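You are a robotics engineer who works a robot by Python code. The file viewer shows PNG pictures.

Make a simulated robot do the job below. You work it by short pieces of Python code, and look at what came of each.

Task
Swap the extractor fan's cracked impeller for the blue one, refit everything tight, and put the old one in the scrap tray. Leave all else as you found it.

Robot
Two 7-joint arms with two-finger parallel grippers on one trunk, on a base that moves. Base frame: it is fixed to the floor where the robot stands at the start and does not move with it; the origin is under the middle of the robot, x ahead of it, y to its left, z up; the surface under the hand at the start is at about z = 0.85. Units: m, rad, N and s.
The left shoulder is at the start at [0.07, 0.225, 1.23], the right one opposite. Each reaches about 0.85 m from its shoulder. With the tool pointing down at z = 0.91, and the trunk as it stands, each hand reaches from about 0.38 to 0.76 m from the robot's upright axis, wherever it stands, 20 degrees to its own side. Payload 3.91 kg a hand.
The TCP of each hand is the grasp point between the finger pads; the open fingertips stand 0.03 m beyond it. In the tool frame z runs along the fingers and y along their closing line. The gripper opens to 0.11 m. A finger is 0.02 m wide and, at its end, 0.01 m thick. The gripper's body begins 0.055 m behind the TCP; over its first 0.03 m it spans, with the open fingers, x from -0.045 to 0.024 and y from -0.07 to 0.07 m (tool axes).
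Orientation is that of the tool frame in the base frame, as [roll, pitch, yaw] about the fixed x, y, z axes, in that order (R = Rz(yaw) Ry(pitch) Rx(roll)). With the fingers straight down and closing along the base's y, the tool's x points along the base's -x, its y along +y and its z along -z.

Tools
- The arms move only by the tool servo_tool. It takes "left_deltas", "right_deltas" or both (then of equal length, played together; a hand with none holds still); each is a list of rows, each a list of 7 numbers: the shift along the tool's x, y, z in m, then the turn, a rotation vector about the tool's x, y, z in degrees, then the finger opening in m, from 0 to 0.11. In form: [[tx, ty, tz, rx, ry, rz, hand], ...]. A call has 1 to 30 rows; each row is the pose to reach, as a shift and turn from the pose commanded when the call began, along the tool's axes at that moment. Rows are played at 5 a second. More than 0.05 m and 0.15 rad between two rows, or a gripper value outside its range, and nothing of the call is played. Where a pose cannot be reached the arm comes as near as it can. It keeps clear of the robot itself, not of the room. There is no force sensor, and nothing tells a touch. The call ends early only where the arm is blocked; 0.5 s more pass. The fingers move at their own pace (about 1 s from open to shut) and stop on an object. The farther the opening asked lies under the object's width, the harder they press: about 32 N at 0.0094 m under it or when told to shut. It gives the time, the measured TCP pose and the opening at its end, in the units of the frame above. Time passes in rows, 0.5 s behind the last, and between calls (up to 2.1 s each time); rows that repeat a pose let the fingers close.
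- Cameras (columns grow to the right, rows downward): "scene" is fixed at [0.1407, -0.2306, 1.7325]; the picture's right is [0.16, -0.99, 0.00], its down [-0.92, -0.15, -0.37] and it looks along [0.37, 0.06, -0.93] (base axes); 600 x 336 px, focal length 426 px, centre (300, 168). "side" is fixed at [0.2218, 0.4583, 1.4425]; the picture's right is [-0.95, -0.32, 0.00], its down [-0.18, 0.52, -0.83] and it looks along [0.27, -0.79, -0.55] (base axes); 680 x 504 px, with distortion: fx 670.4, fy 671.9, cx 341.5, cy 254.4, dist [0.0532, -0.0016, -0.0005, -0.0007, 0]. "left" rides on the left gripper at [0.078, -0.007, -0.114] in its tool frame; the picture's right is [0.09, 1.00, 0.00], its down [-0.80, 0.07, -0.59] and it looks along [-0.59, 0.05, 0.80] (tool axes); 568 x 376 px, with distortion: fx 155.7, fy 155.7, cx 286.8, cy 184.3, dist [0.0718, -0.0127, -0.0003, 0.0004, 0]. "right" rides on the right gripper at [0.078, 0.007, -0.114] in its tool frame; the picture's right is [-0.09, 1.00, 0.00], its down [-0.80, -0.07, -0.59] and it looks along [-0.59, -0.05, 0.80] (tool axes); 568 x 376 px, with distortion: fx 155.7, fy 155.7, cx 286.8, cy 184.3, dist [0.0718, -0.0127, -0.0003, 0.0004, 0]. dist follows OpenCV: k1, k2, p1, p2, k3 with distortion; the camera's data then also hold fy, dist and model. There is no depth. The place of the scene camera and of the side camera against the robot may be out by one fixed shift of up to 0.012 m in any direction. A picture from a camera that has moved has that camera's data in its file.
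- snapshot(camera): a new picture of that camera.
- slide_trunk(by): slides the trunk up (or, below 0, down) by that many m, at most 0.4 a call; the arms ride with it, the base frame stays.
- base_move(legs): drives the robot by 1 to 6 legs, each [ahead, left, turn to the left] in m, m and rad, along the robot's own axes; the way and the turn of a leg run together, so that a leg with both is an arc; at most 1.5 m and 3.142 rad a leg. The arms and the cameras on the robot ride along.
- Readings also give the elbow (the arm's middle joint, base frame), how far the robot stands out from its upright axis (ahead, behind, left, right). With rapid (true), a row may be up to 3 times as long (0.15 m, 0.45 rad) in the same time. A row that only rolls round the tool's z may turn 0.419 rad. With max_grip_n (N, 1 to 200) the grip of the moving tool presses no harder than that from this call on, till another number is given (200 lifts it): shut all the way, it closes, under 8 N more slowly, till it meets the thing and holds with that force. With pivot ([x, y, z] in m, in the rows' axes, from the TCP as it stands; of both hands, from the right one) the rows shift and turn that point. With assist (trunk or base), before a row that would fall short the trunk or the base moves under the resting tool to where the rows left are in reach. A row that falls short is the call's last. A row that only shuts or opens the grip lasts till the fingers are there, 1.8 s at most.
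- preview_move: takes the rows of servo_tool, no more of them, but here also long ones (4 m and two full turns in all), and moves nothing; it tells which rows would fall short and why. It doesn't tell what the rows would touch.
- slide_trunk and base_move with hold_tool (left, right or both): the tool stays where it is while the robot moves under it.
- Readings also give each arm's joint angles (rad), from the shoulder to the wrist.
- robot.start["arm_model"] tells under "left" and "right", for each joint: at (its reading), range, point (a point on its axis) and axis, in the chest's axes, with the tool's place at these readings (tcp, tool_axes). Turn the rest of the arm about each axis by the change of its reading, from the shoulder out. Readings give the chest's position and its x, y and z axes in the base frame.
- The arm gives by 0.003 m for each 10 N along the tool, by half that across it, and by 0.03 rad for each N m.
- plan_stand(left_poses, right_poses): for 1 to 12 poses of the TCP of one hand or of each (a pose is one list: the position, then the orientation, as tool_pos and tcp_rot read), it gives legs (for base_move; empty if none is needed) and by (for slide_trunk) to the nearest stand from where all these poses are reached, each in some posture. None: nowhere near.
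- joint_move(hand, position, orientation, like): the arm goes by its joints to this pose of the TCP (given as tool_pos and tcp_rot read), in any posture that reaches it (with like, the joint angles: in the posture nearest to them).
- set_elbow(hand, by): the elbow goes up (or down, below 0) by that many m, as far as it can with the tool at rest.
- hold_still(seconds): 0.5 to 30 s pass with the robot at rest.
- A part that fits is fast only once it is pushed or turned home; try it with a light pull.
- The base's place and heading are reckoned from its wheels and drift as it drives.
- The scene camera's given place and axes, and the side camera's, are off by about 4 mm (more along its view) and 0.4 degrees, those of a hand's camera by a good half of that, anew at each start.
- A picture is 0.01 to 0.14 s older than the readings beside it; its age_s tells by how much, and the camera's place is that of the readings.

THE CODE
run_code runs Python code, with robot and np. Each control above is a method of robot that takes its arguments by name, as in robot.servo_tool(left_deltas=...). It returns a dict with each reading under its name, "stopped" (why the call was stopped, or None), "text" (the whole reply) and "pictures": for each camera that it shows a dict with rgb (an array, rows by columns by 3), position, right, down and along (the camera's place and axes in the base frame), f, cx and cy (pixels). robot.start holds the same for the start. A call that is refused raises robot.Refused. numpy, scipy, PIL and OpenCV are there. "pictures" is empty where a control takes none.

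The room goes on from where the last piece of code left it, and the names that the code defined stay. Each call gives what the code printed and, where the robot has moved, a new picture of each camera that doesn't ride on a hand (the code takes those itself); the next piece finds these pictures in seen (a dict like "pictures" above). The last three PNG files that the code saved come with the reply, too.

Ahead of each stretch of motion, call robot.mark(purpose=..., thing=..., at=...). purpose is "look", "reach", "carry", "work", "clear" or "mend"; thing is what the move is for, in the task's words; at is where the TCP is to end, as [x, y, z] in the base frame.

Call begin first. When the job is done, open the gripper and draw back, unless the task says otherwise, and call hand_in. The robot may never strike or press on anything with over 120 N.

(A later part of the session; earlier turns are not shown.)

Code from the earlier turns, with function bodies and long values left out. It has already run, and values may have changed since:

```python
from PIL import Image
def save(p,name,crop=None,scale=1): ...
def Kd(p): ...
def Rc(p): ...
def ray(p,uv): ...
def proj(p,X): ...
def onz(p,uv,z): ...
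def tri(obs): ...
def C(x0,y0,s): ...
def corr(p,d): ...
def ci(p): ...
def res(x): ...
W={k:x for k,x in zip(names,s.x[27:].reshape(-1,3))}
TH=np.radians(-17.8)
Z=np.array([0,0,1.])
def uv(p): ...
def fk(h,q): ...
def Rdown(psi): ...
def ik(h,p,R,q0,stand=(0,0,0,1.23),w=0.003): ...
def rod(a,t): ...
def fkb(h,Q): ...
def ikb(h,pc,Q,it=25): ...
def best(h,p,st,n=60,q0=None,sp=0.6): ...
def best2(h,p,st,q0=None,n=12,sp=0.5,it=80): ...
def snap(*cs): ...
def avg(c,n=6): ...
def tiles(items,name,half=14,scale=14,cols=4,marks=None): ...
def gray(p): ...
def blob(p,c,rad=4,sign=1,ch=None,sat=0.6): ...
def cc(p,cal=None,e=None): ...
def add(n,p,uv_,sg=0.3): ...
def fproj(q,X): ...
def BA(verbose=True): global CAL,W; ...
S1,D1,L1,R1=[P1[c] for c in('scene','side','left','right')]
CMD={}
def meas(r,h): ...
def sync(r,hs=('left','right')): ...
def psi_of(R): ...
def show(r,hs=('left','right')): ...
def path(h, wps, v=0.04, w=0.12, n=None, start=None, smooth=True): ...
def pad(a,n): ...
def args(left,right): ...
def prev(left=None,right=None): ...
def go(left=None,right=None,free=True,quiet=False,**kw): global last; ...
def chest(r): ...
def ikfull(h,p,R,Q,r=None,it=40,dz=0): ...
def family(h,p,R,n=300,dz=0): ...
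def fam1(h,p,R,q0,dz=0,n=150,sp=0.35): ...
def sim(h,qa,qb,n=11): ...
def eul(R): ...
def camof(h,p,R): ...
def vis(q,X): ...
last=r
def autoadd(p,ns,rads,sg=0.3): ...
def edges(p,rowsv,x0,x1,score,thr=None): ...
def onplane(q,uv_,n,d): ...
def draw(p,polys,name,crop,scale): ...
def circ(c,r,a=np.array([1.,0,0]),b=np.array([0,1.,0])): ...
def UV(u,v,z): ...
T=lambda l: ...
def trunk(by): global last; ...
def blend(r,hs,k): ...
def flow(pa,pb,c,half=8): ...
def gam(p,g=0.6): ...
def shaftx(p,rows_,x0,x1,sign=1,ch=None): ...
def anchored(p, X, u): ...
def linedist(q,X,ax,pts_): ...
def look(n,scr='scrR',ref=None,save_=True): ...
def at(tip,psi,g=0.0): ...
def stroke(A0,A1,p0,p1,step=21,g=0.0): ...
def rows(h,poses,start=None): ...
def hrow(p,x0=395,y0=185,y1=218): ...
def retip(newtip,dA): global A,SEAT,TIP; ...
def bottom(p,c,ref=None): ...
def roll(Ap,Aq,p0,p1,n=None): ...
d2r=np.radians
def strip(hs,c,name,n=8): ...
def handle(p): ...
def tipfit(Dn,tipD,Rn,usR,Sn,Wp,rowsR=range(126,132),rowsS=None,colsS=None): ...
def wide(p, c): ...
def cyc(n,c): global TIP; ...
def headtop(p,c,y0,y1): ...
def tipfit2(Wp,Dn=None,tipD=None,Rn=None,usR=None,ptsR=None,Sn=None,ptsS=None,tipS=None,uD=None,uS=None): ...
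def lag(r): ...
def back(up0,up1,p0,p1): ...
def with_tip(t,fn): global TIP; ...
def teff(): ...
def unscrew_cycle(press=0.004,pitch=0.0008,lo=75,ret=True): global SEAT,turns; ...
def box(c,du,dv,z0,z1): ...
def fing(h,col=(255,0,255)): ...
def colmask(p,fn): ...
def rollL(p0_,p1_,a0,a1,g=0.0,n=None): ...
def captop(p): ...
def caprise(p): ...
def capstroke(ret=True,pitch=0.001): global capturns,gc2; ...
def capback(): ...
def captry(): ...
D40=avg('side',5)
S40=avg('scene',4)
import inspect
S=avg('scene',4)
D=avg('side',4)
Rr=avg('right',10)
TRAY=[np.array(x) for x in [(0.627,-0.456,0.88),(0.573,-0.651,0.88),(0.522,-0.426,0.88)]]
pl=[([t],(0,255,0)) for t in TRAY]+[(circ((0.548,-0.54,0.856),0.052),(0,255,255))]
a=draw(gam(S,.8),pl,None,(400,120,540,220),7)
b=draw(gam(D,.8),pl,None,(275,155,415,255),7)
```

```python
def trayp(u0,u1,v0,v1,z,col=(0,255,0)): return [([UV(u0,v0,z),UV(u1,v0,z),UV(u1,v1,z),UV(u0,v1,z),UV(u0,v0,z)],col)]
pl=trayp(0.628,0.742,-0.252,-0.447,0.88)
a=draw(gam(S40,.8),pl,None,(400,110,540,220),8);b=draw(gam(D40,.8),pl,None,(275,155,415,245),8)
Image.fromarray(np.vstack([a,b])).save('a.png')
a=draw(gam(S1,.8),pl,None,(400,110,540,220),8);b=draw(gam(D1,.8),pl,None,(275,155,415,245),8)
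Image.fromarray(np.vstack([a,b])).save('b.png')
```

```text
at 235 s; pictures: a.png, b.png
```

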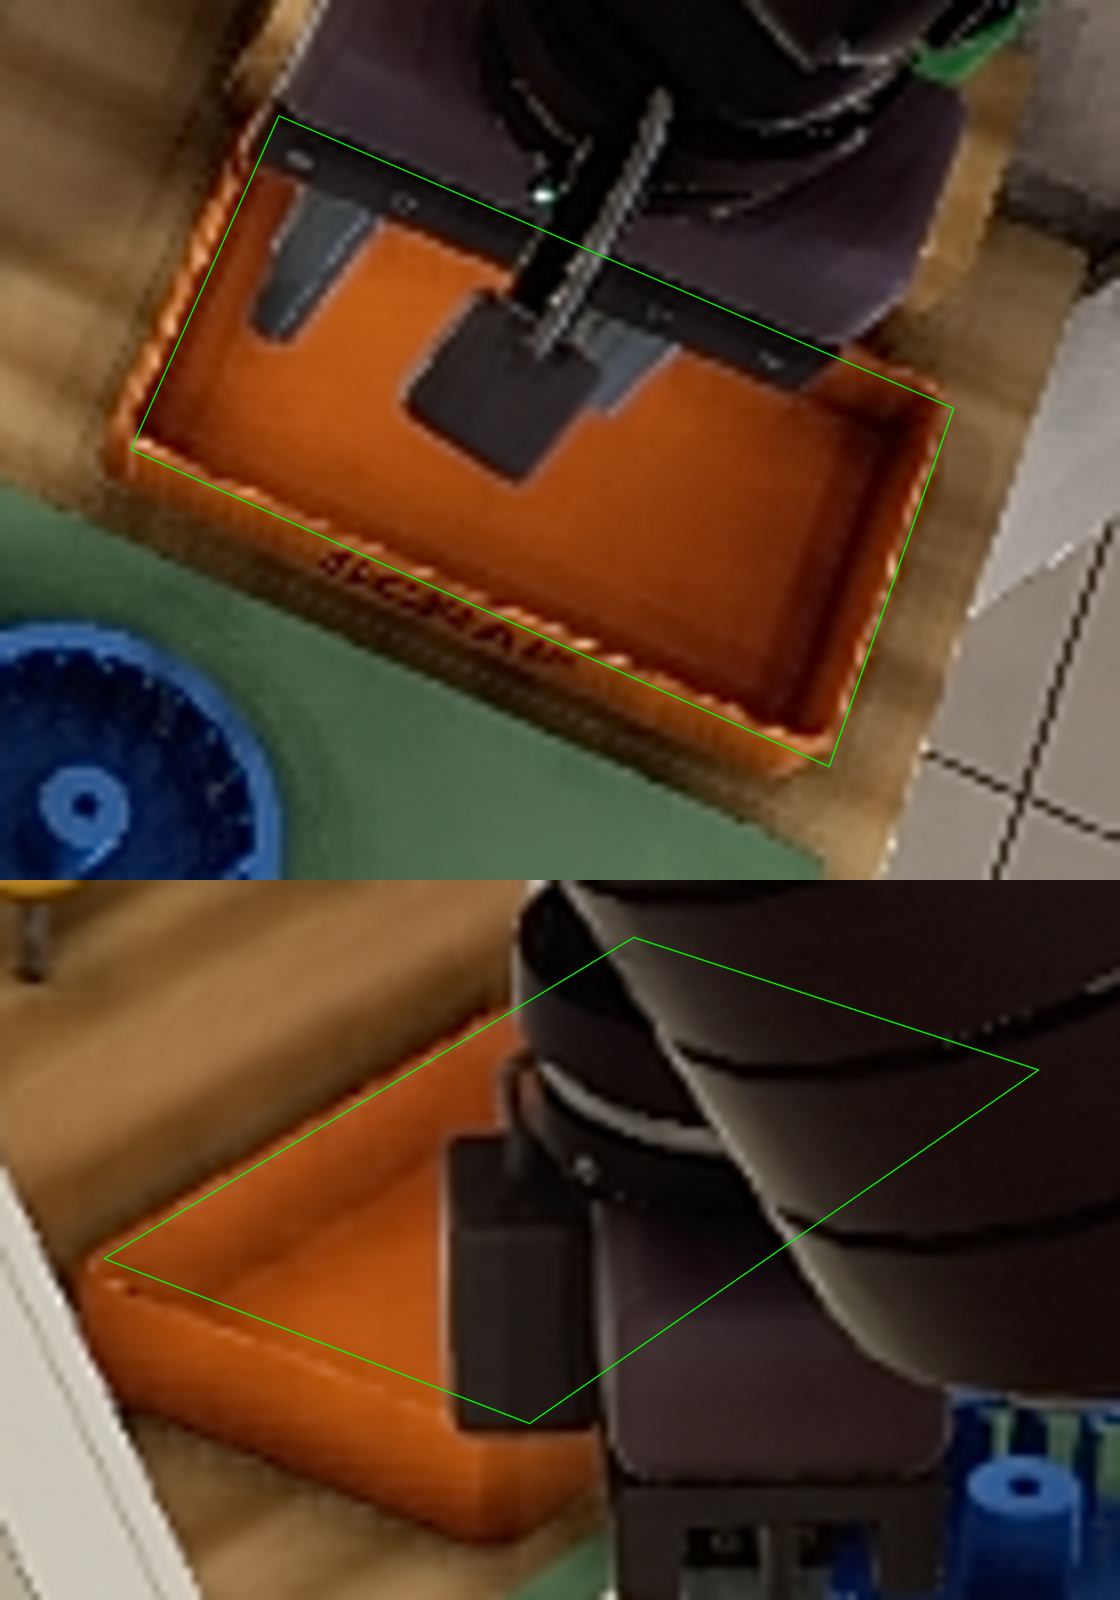

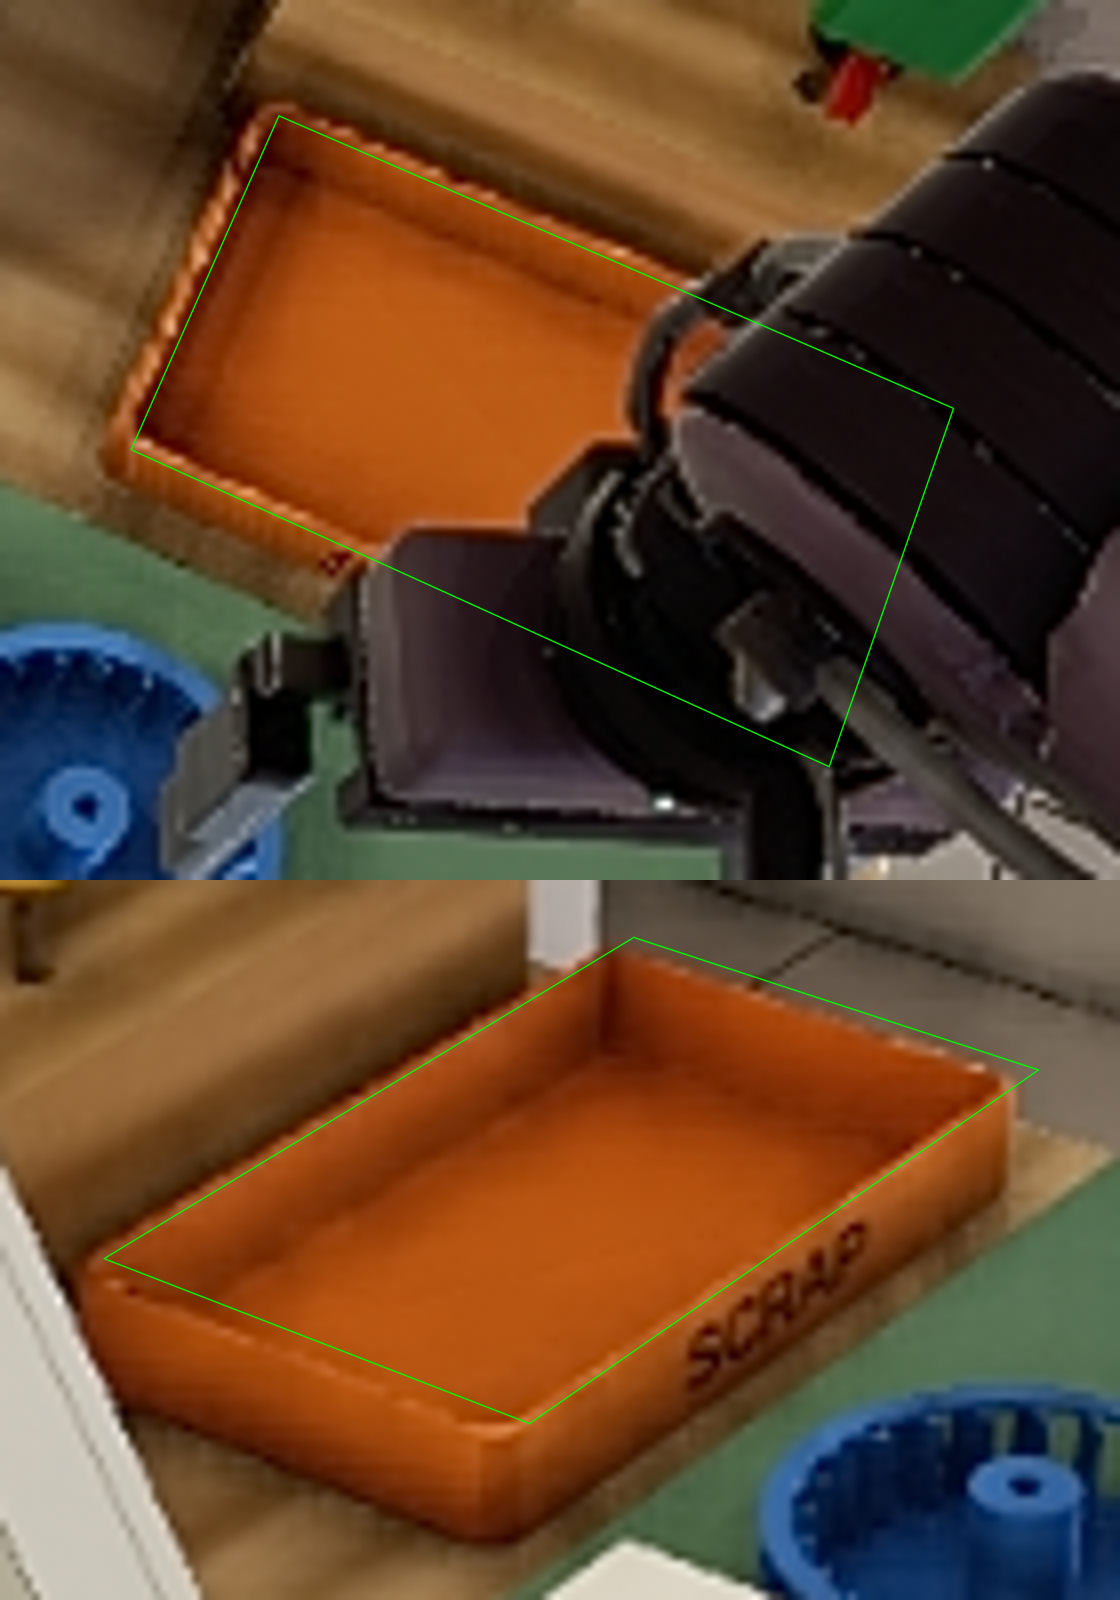

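```python
obs={'BL':((433.75,122.9),(285.6,204)),'FL':((415,164.4),(335.9,224)),'FR':((503.1,203.75),(401.9,180)),'BR':((518.1,159.4),(351,163.1))}
for k,(s_,d_) in obs.items():
    X,res=tri([(cc(S1),np.array(s_)),(cc(D1),np.array(d_))]);print(k,uv(X),res)
pl=trayp(0.631,0.744,-0.248,-0.443,0.879)+trayp(0.635,0.740,-0.252,-0.439,0.854,(0,255,255))
bh=W['bluehub']
pl+=[(circ(bh*[1,1,0]+0.882*Z,0.052),(255,255,0)),(circ(bh*[1,1,0]+0.855*Z,0.052),(255,255,0)),(circ(bh,0.0105),(255,255,0))]
a=draw(gam(S1,.7),pl,None,(375,110,530,245),7);b=draw(gam(D1,.7),pl,None,(280,155,445,275),7*155/165)
Image.fromarray(np.vstack([a[:,:1084],b[:,:1084]])).save('a.png')
draw(gam(Rr,.8),pl,'c.png',(0,0,170,230),6)
```

```text
BL [ 0.7455 -0.2491  0.877 ] [-0.   0.4 -0.2 -0.1]
FL [ 0.6341 -0.2475  0.8772] [ 0.1 -0.9  0.6  0.3]
FR [ 0.6335 -0.446   0.8761] [-0.   0.1 -0.1 -0. ]
BR [ 0.7472 -0.4447  0.8771] [ 0.  -0.3  0.2  0.1]
at 235 s; pictures: a.png, c.png
```

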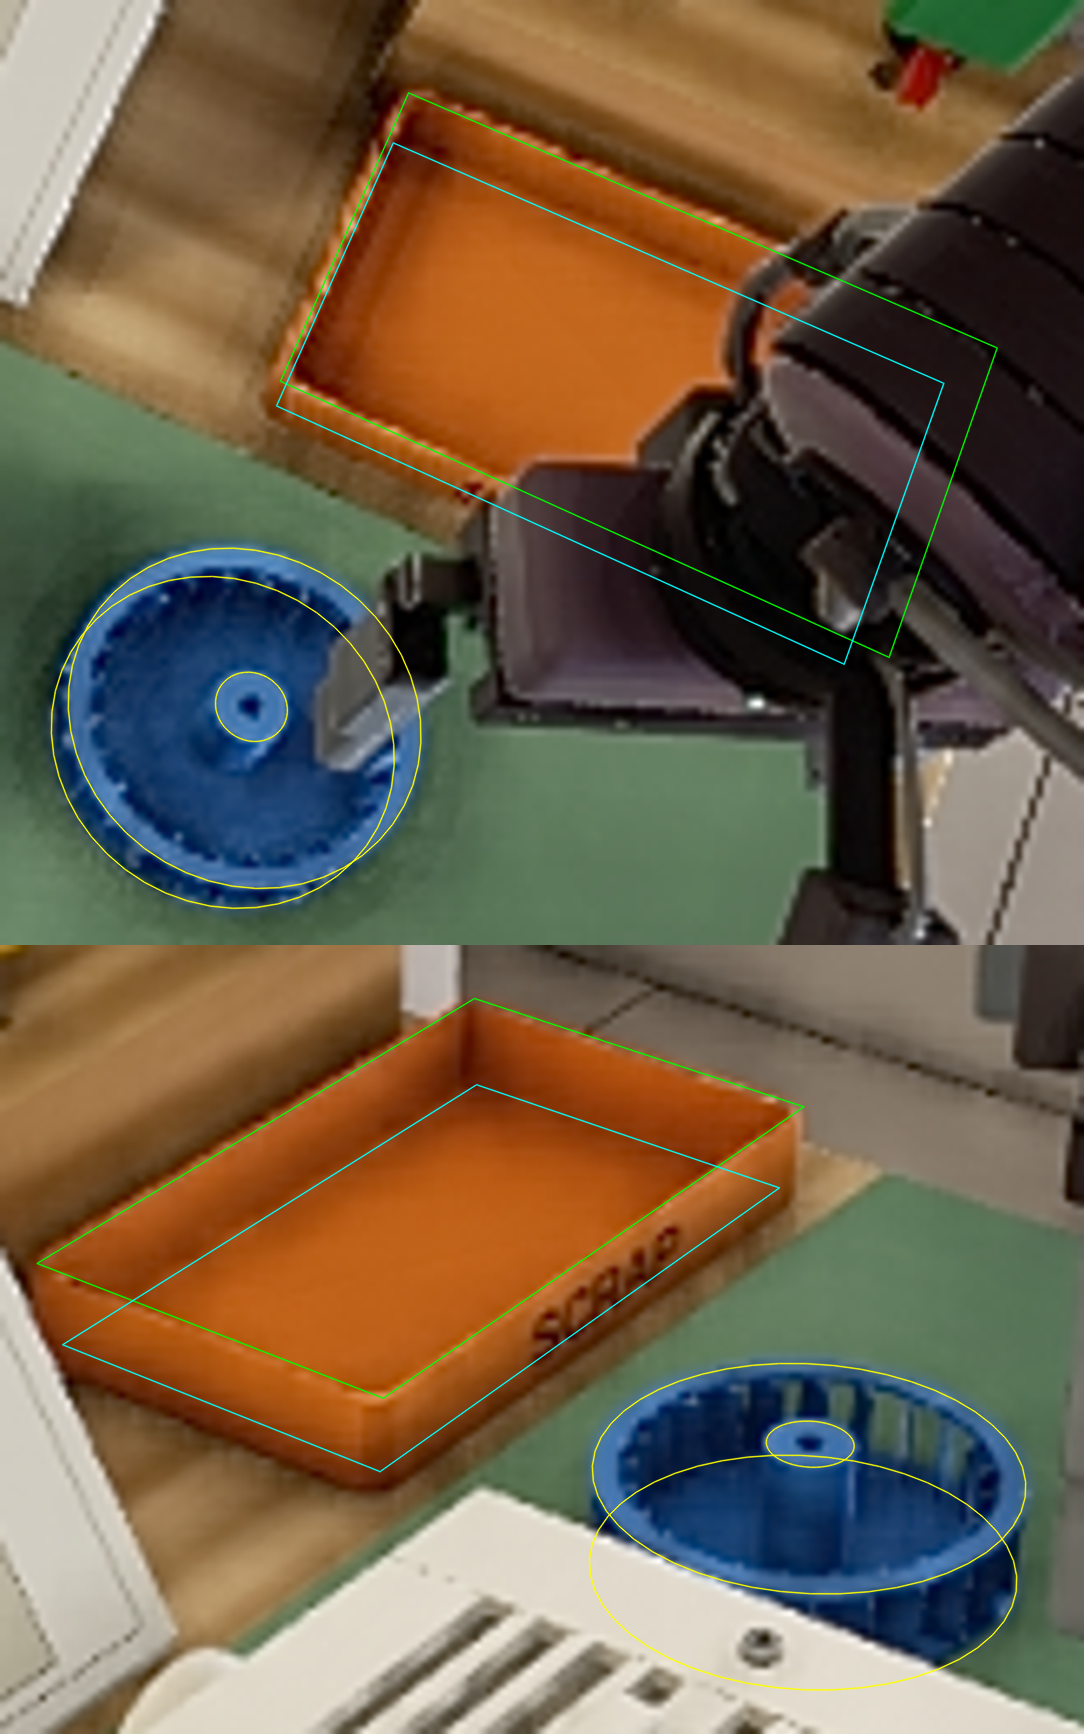

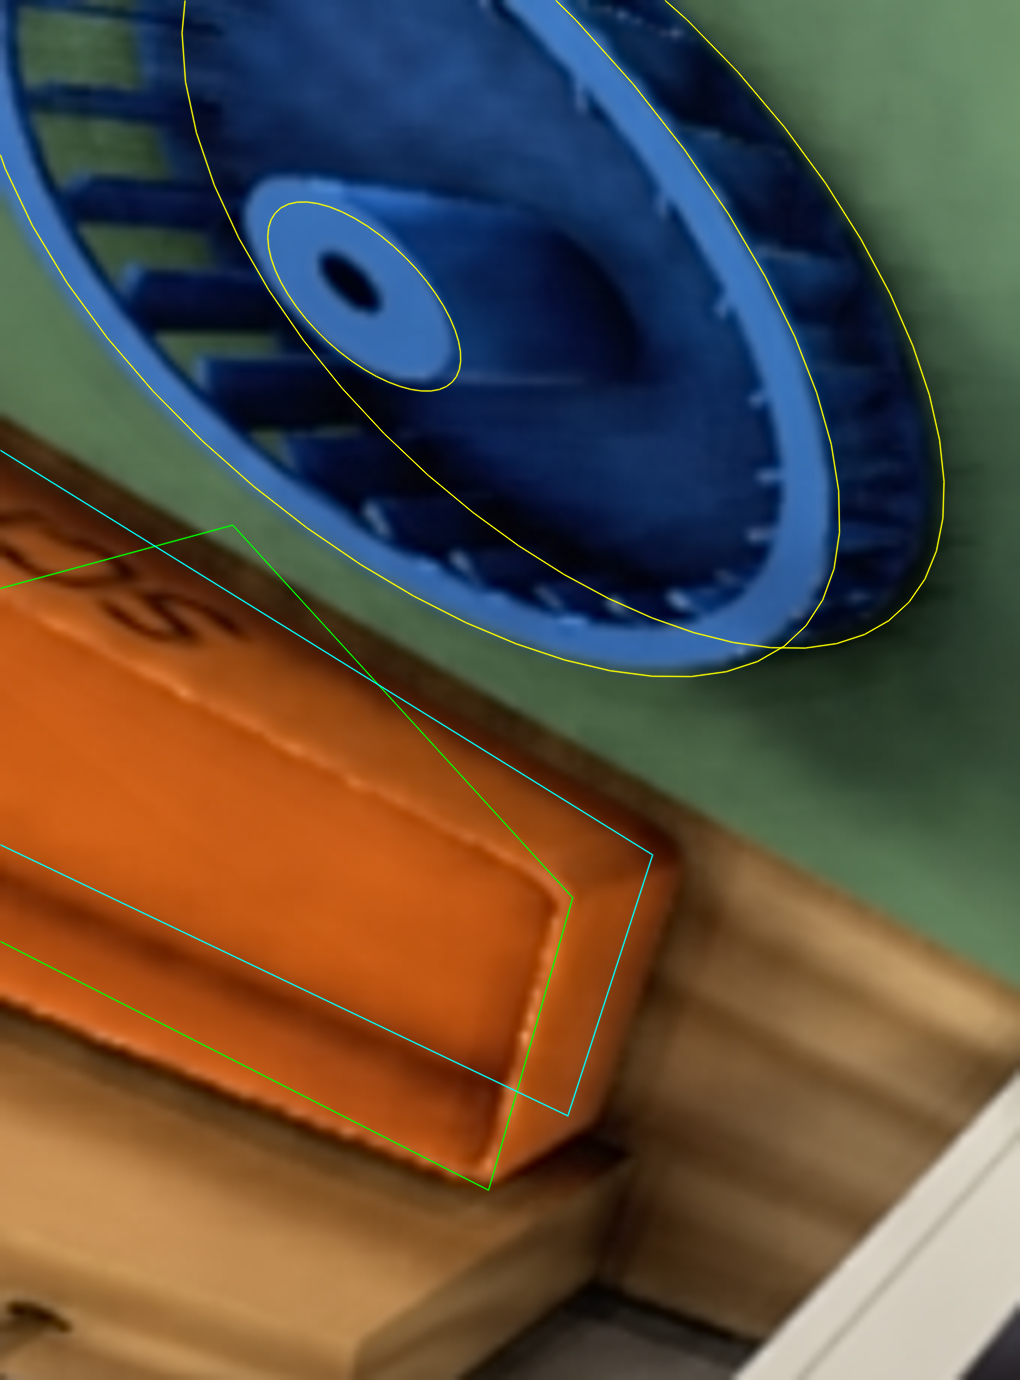

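```python
pm,Rm=meas(last,'right');print(pm,last['time_s'],CMD['right'][0])
q=cc(Rr)
for px,z in(((285.65,150.5),0.906),((285.05,153.4),0.913)):
    X=onz(q,np.array(px),z);print(X,Rm.T@(X-pm))
pl=fing('right')+[(circ((0.4102,-0.2112,0.906),0.0105),(0,255,0)),(circ((0.4102,-0.2112,0.897),0.052),(0,255,0)),([(0.4102,-0.2112,0.913)],(0,255,0))]
draw(gam(Rr,.8),pl,'a.png',(235,90,335,200),9)
a=draw(gam(D,.7),pl,None,(320,270,412,345),9);b=draw(gam(S,.7),pl,None,(275,170,341,226),9*92/66)
Image.fromarray(np.vstack([a[:,:825],b[:,:825]])).save('b.png')
```

```text
[ 0.409  -0.2116  0.9674] 234.7 [ 0.4095 -0.2114  0.9668]
[ 0.4086 -0.2121  0.906 ] [ 0.0006 -0.0004  0.0614]
[ 0.4093 -0.2126  0.913 ] [ 0.0002 -0.0011  0.0544]
at 235 s; pictures: a.png, b.png
```

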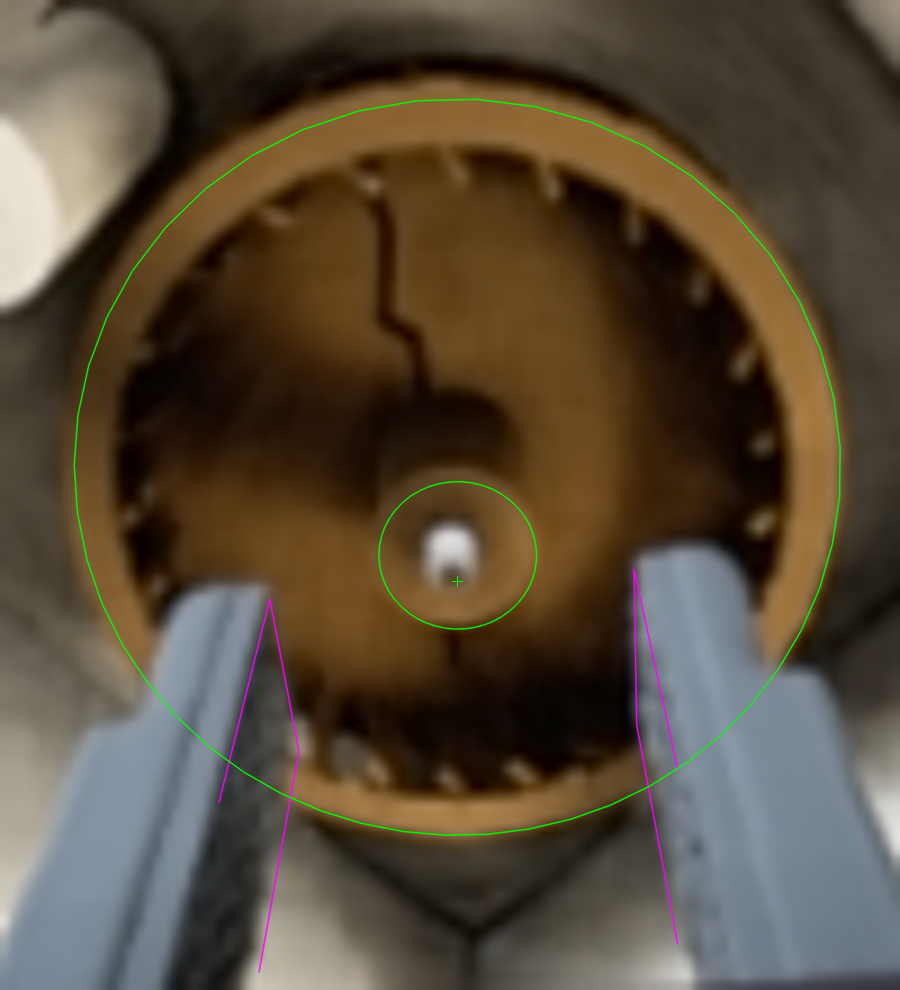

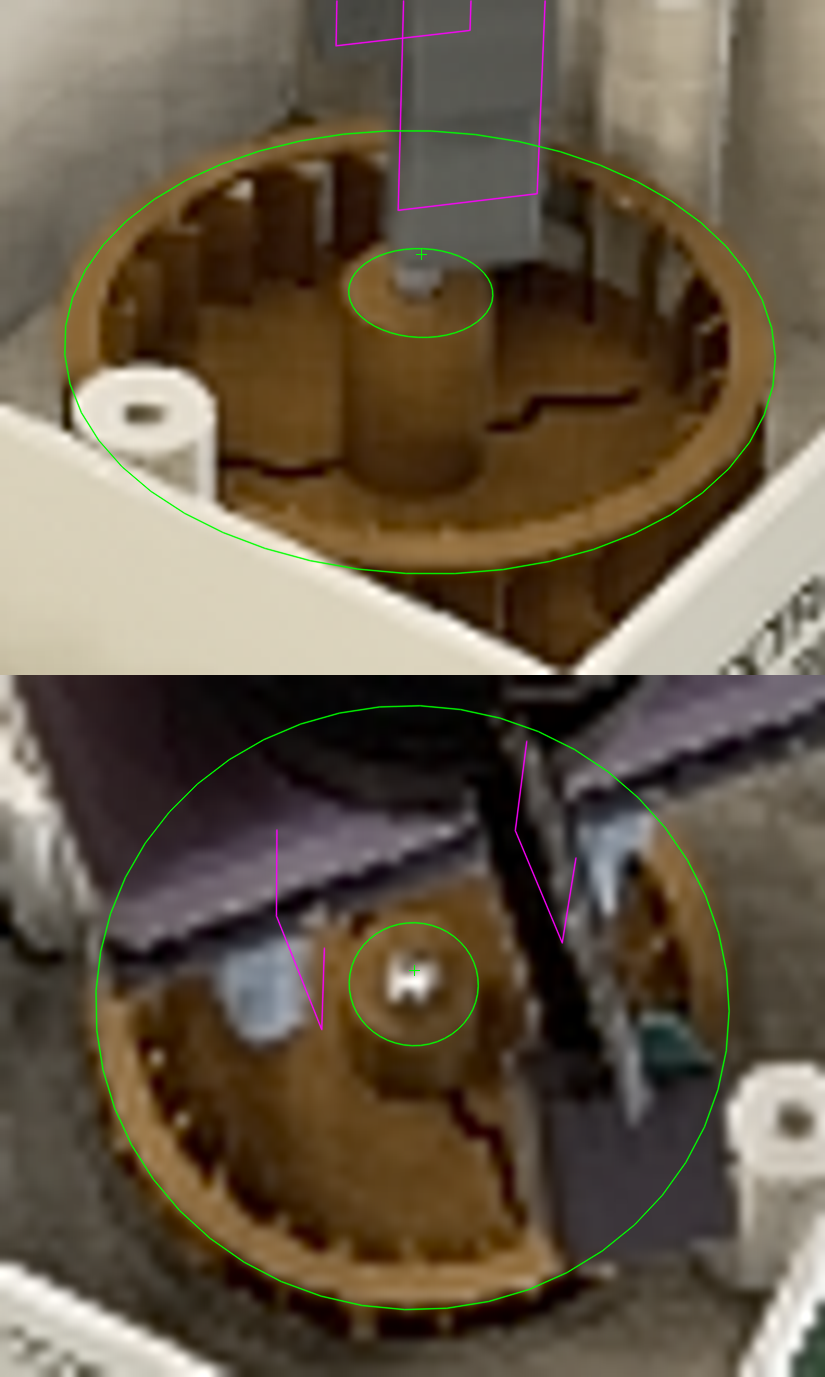

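```python
Rp=CMD['right'][1];p0=CMD['right'][0].copy()
OLD=p0+Rp@np.array([0.0002,-0.0005,0.0508]);print(OLD)
robot.mark(purpose='reach',thing='cracked impeller',at=OLD.tolist())
ps=path('right',[(OLD,Rp,0.032)],v=0.018)
ps+=[(OLD,Rp,0.032),(OLD,Rp,0.0)]
r=go(right=ps,free=False)
D42,R42,S42=avg('side',6),avg('right',6),avg('scene',4)
print('housing',[flow(D,D42,c,6) for c in((336,316),(283,297),(445,285))])
a=draw(gam(D42,.7),[],None,(320,255,412,345),9);b=draw(gam(R42,.8),[],None,(215,60,355,197),9*92/140)
Image.fromarray(np.hstack([a[:808],b[:808]])).save('a.png')
```

```text
[ 0.4095 -0.2119  0.916 ]
right err mm [-0.3 -0.  -1. ] rot mrad [-3.7  2.5  1.8]
right [ 0.4092 -0.2119  0.915 ] psi 30.2 z [-0.0033 -0.0024 -1.    ] open 0.0204 q [ 1.34  0.43 -2.07  1.6  -0.97 -0.23  2.31]
t 236.8 chest [-0.0038, -0.1508, 1.4149]
housing [(array([-0.09,  0.03], dtype=float32), 0.985), (array([0.06, 0.03], dtype=float32), 0.996), (array([0.04, 0.02], dtype=float32), 0.991)]
at 237 s; pictures: scene, side, a.png
```

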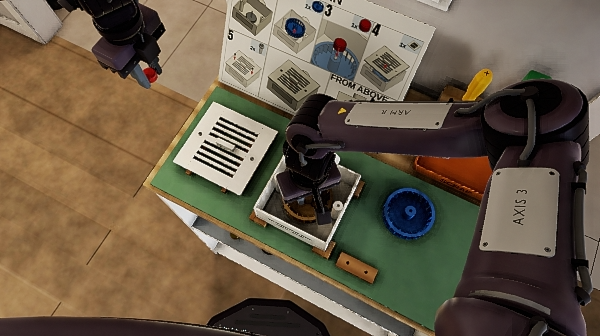

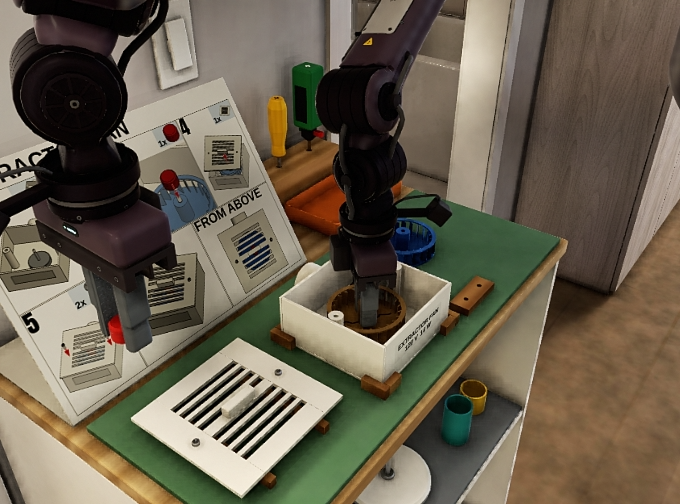

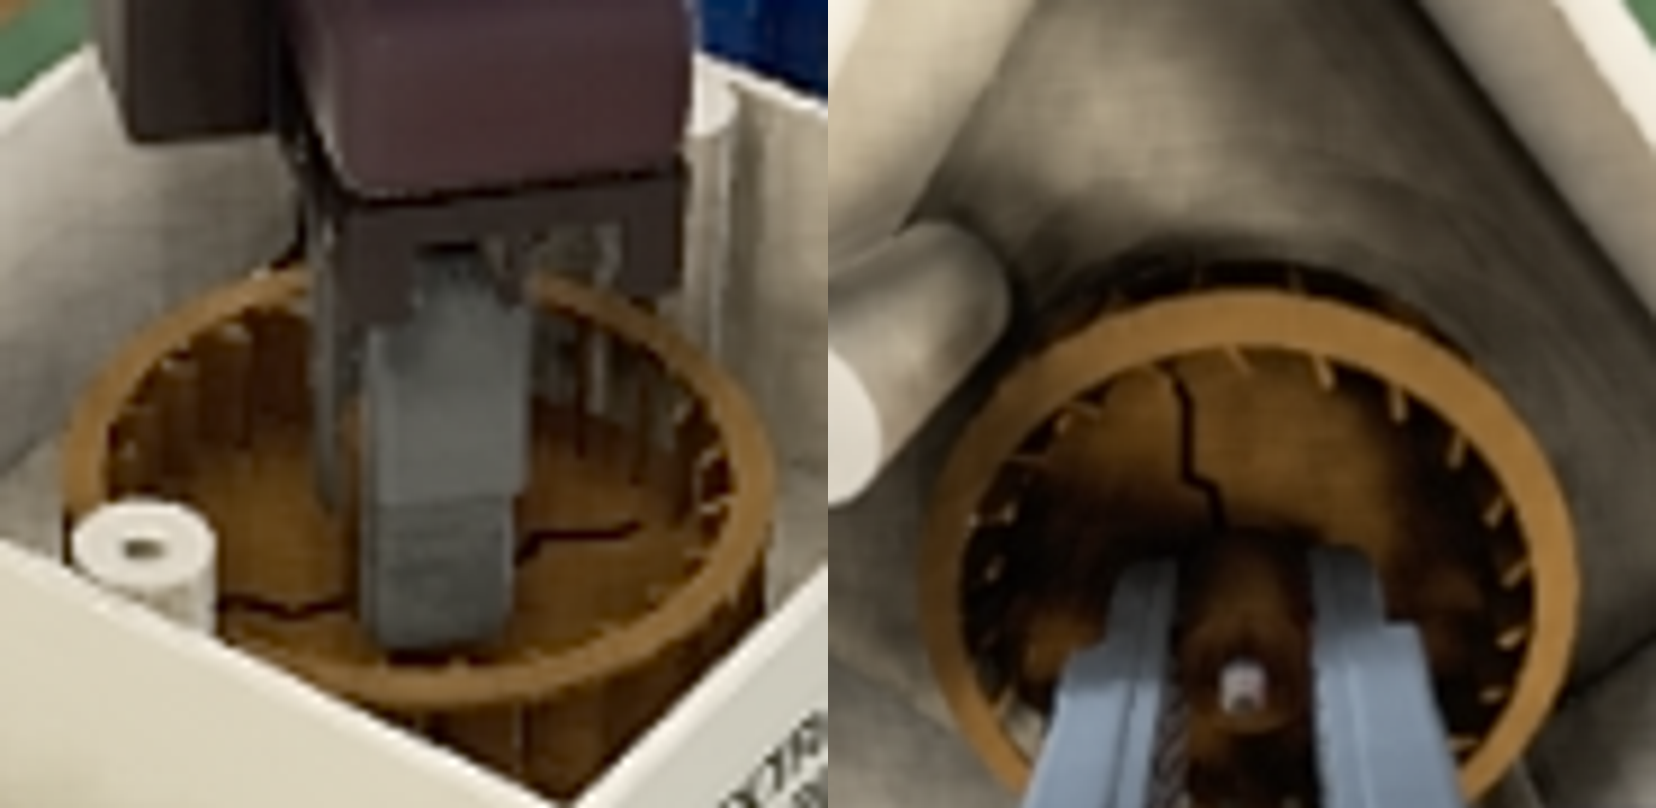

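```python
OLDmeas=[meas(last,'right')]
robot.mark(purpose='work',thing='cracked impeller',at=(OLD+0.038*Z).tolist())
r=go(right=[(OLD+dz*Z,Rp,0.0) for dz in(0.001,0.003,0.0055,0.008)],free=False)
D43,R43=avg('side',6),avg('right',6)
fl=[flow(D42,D43,c,6) for c in((336,316),(283,297),(445,285))];print('housing',fl)
a=draw(gam(D43,.7),[],None,(320,255,412,345),9);b=draw(gam(R43,.8),[],None,(215,60,355,197),9*92/140)
Image.fromarray(np.hstack([a[:808],b[:808]])).save('a.png')
```

```text
right err mm [-0.  -0.1 -0.8] rot mrad [-2.7  0.7  1.8]
right [ 0.4095 -0.212   0.9232] psi 30.2 z [-0.0015 -0.0014 -1.    ] open 0.0204 q [ 1.35  0.45 -2.06  1.62 -0.99 -0.23  2.32]
t 237.9 chest [-0.0034, -0.1507, 1.4149]
housing [(array([ 0.02, -0.01], dtype=float32), 0.994), (array([ 0.04, -0.06], dtype=float32), 0.998), (array([0.04, 0.05], dtype=float32), 0.997)]
at 238 s; pictures: scene, side, a.png
```

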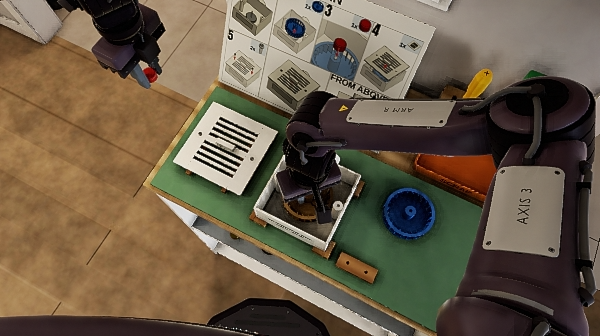

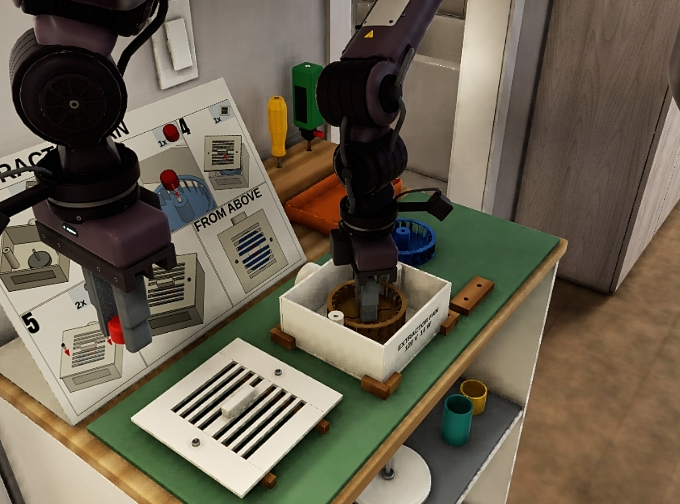

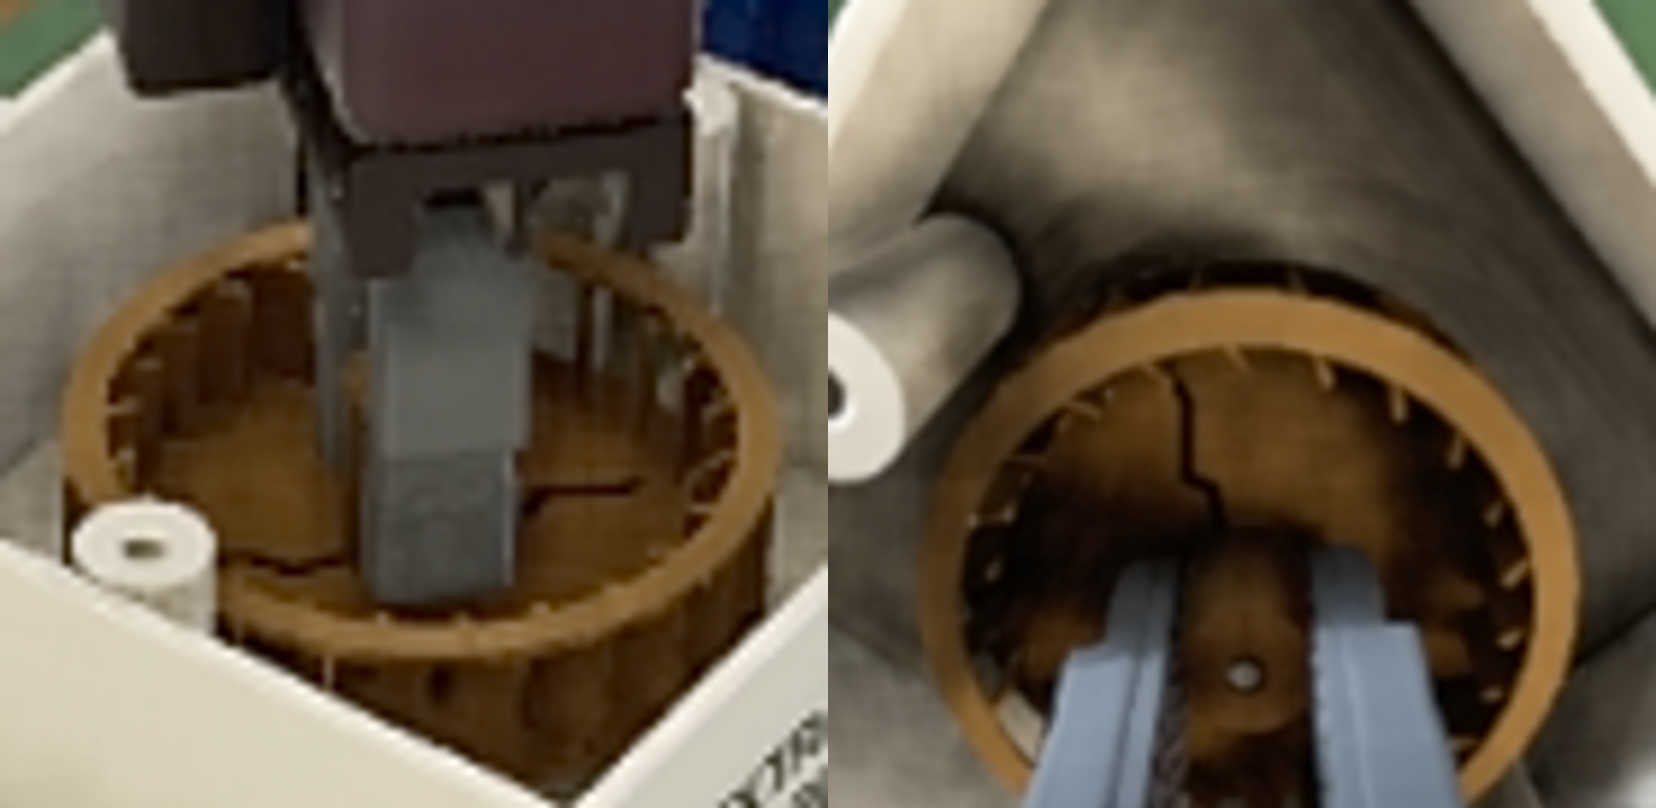

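```python
OLDmeas.append(meas(last,'right'))
r=go(right=path('right',[(OLD+0.038*Z,Rp,0.0)],v=0.009),free=False)
OLDmeas.append(meas(last,'right'))
D44,R44,S44=avg('side',10),avg('right',10),avg('scene',10)
print('housing',[flow(D42,D44,c,6) for c in((283,297),(445,285),(384,345))])
a=draw(gam(D44,.7),[],None,(320,240,412,330),9);b=draw(gam(R44,.8),[],None,(215,60,355,197),9*92/140)
Image.fromarray(np.hstack([a[:808],b[:808]])).save('a.png')
draw(gam(S44,.7),[],'b.png',(270,165,350,230),10)
TR=UV(0.690,-0.347,0.90)
way=[(OLD+0.085*Z,Rp,0.0),(UV(0.53,-0.20,1.01),Rdown(d2r(10)),0.0),(UV(0.66,-0.33,0.99),Rdown(TH),0.0),(UV(0.690,-0.347,0.945),Rdown(TH),0.0)]
ps=path('right',way,v=0.04,w=0.12);print(len(ps));pv=prev(right=ps+[(UV(0.690,-0.347,0.90),Rdown(TH),0.0)])
```

```text
right err mm [-0.7  0.7  0.4] rot mrad [-2.4 -0.2 -0.2]
right [ 0.4088 -0.2112  0.9544] psi 30.1 z [-0.0006 -0.001  -1.    ] open 0.0204 q [ 1.43  0.48 -2.05  1.71 -1.04 -0.21  2.37]
t 239.3 chest [-0.0035, -0.1499, 1.4118]
housing [(array([ 0.27, -0.08], dtype=float32), 0.985), (array([ 0.19, -0.03], dtype=float32), 0.973), (array([ 0.04, -0.33], dtype=float32), 0.828)]
13
every row is in reach
at 239 s; pictures: scene, side, a.png, b.png
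```

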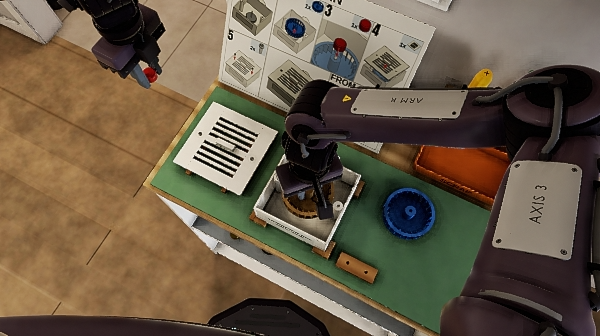

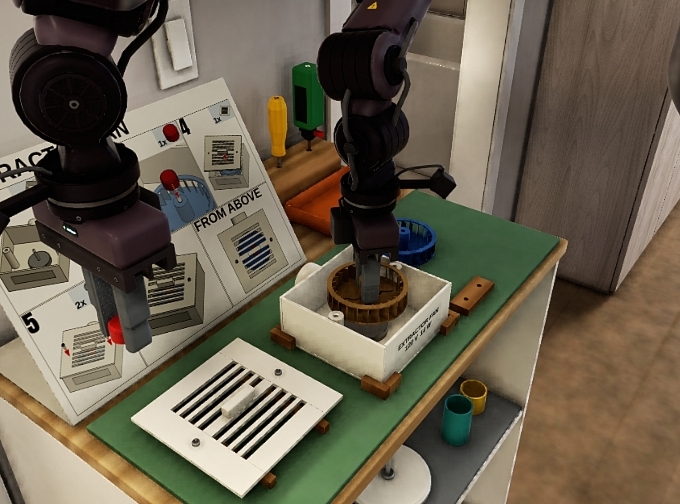

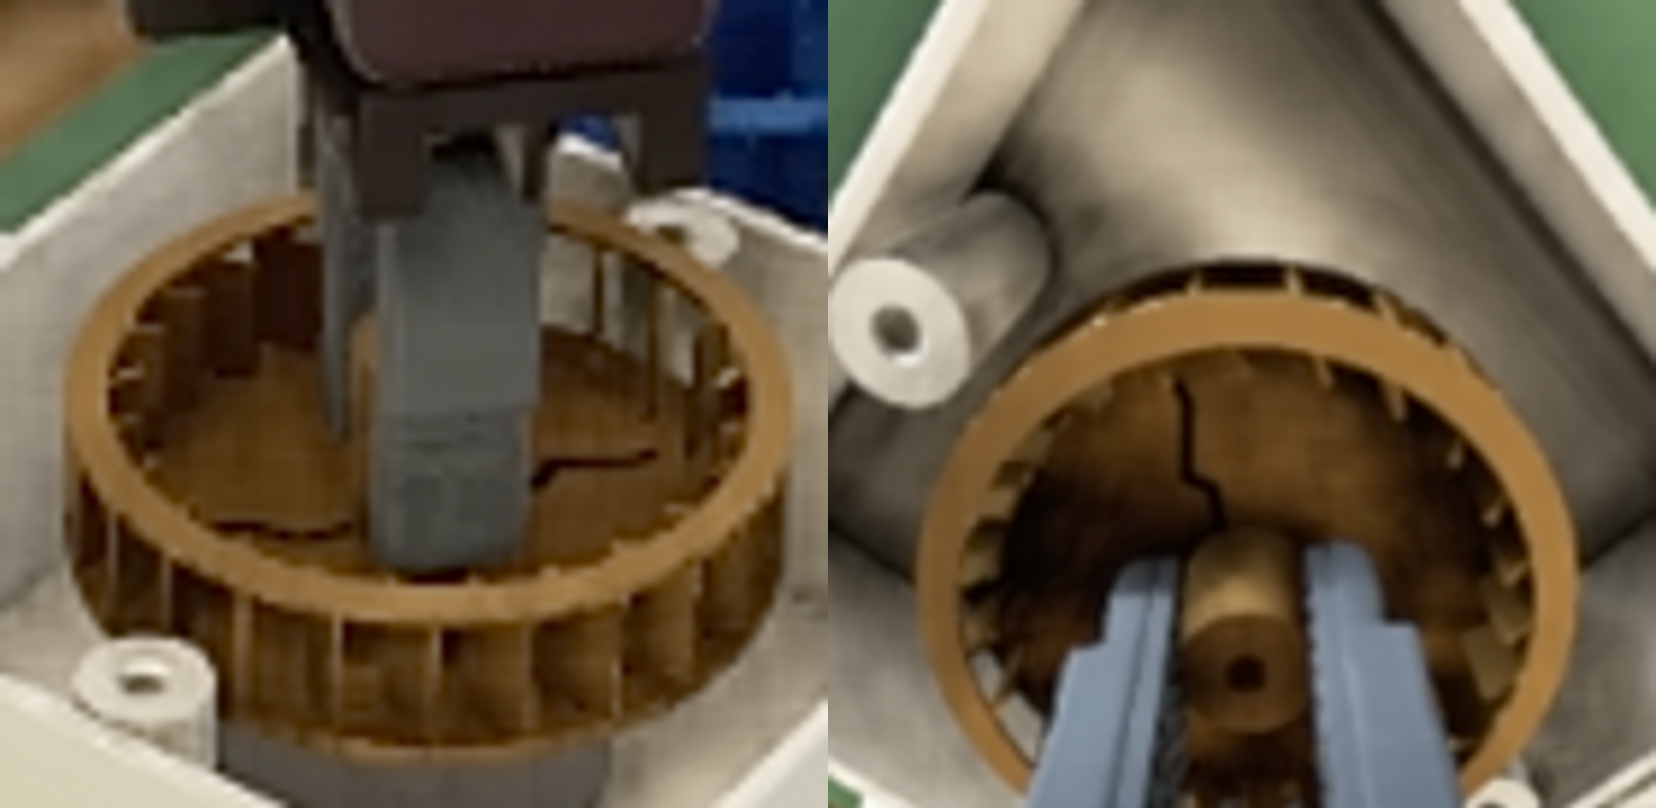

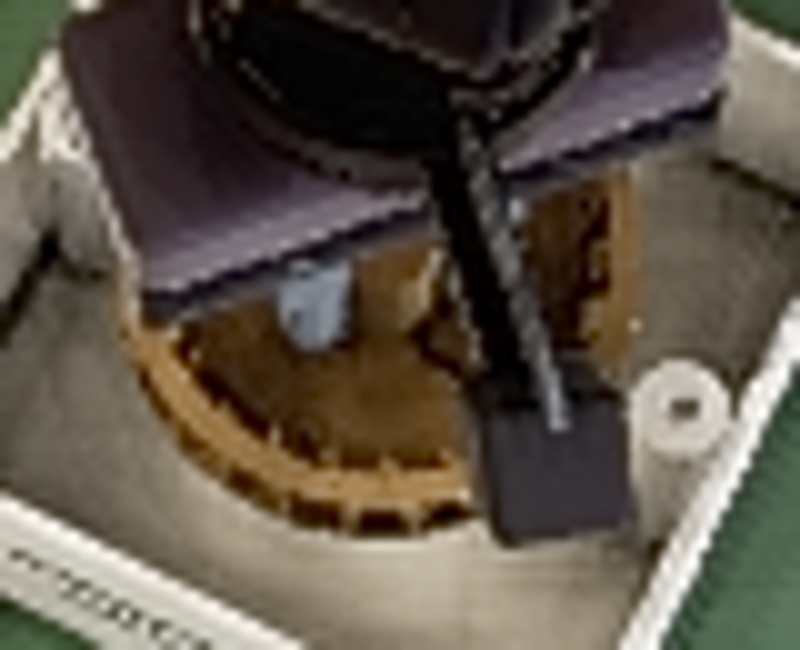

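```python
OLD38=(CMD['right'][0].copy(),CMD['right'][1].copy())
TRH=UV(0.6895,-0.347,0.932)
robot.mark(purpose='carry',thing='cracked impeller',at=UV(0.6895,-0.347,0.900).tolist())
ps=[(OLD+0.046*Z,Rp,0.0),(OLD+0.060*Z,Rp,0.0)]
way=[(OLD+0.085*Z,Rp,0.0),(UV(0.53,-0.20,1.01),Rdown(d2r(10)),0.0),(UV(0.665,-0.335,0.985),Rdown(TH),0.0),(UV(0.6895,-0.347,0.955),Rdown(TH),0.0),(TRH,Rdown(TH),0.0)]
ps+=path('right',way,v=0.032,w=0.11,start=(OLD+0.060*Z,Rp));print(len(ps))
r=go(right=ps,free=False)
D45,R45,S45=avg('side',8),avg('right',8),avg('scene',8)
pl=trayp(0.634,0.746,-0.248,-0.445,0.877)+[(circ(TRH-0.046*Z,0.052),(255,255,0)),(circ(TRH-0.019*Z,0.052),(255,255,0))]
a=draw(gam(S45,.7),pl,None,(400,110,540,220),7);b=draw(gam(D45,.7),pl,None,(275,135,415,245),7)
Image.fromarray(np.vstack([a,b])).save('a.png')
draw(gam(R45,.8),pl,'b.png',(150,40,420,220),5)
draw(gam(D45,.8),[],'c.png',(320,255,412,345),9)
```

```text
17
right err mm [-1.9  1.6 -0.8] rot mrad [-3.4  1.1  0.1]
right [ 0.5485 -0.5396  0.9312] psi -17.8 z [-0.0011 -0.0034 -1.    ] open 0.0204 q [ 1.35  0.87 -2.05  1.03 -0.93  0.18  2.25]
t 243.3 chest [-0.0038, -0.1522, 1.4171]
at 243 s; pictures: scene, side, a.png, b.png, c.png
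```

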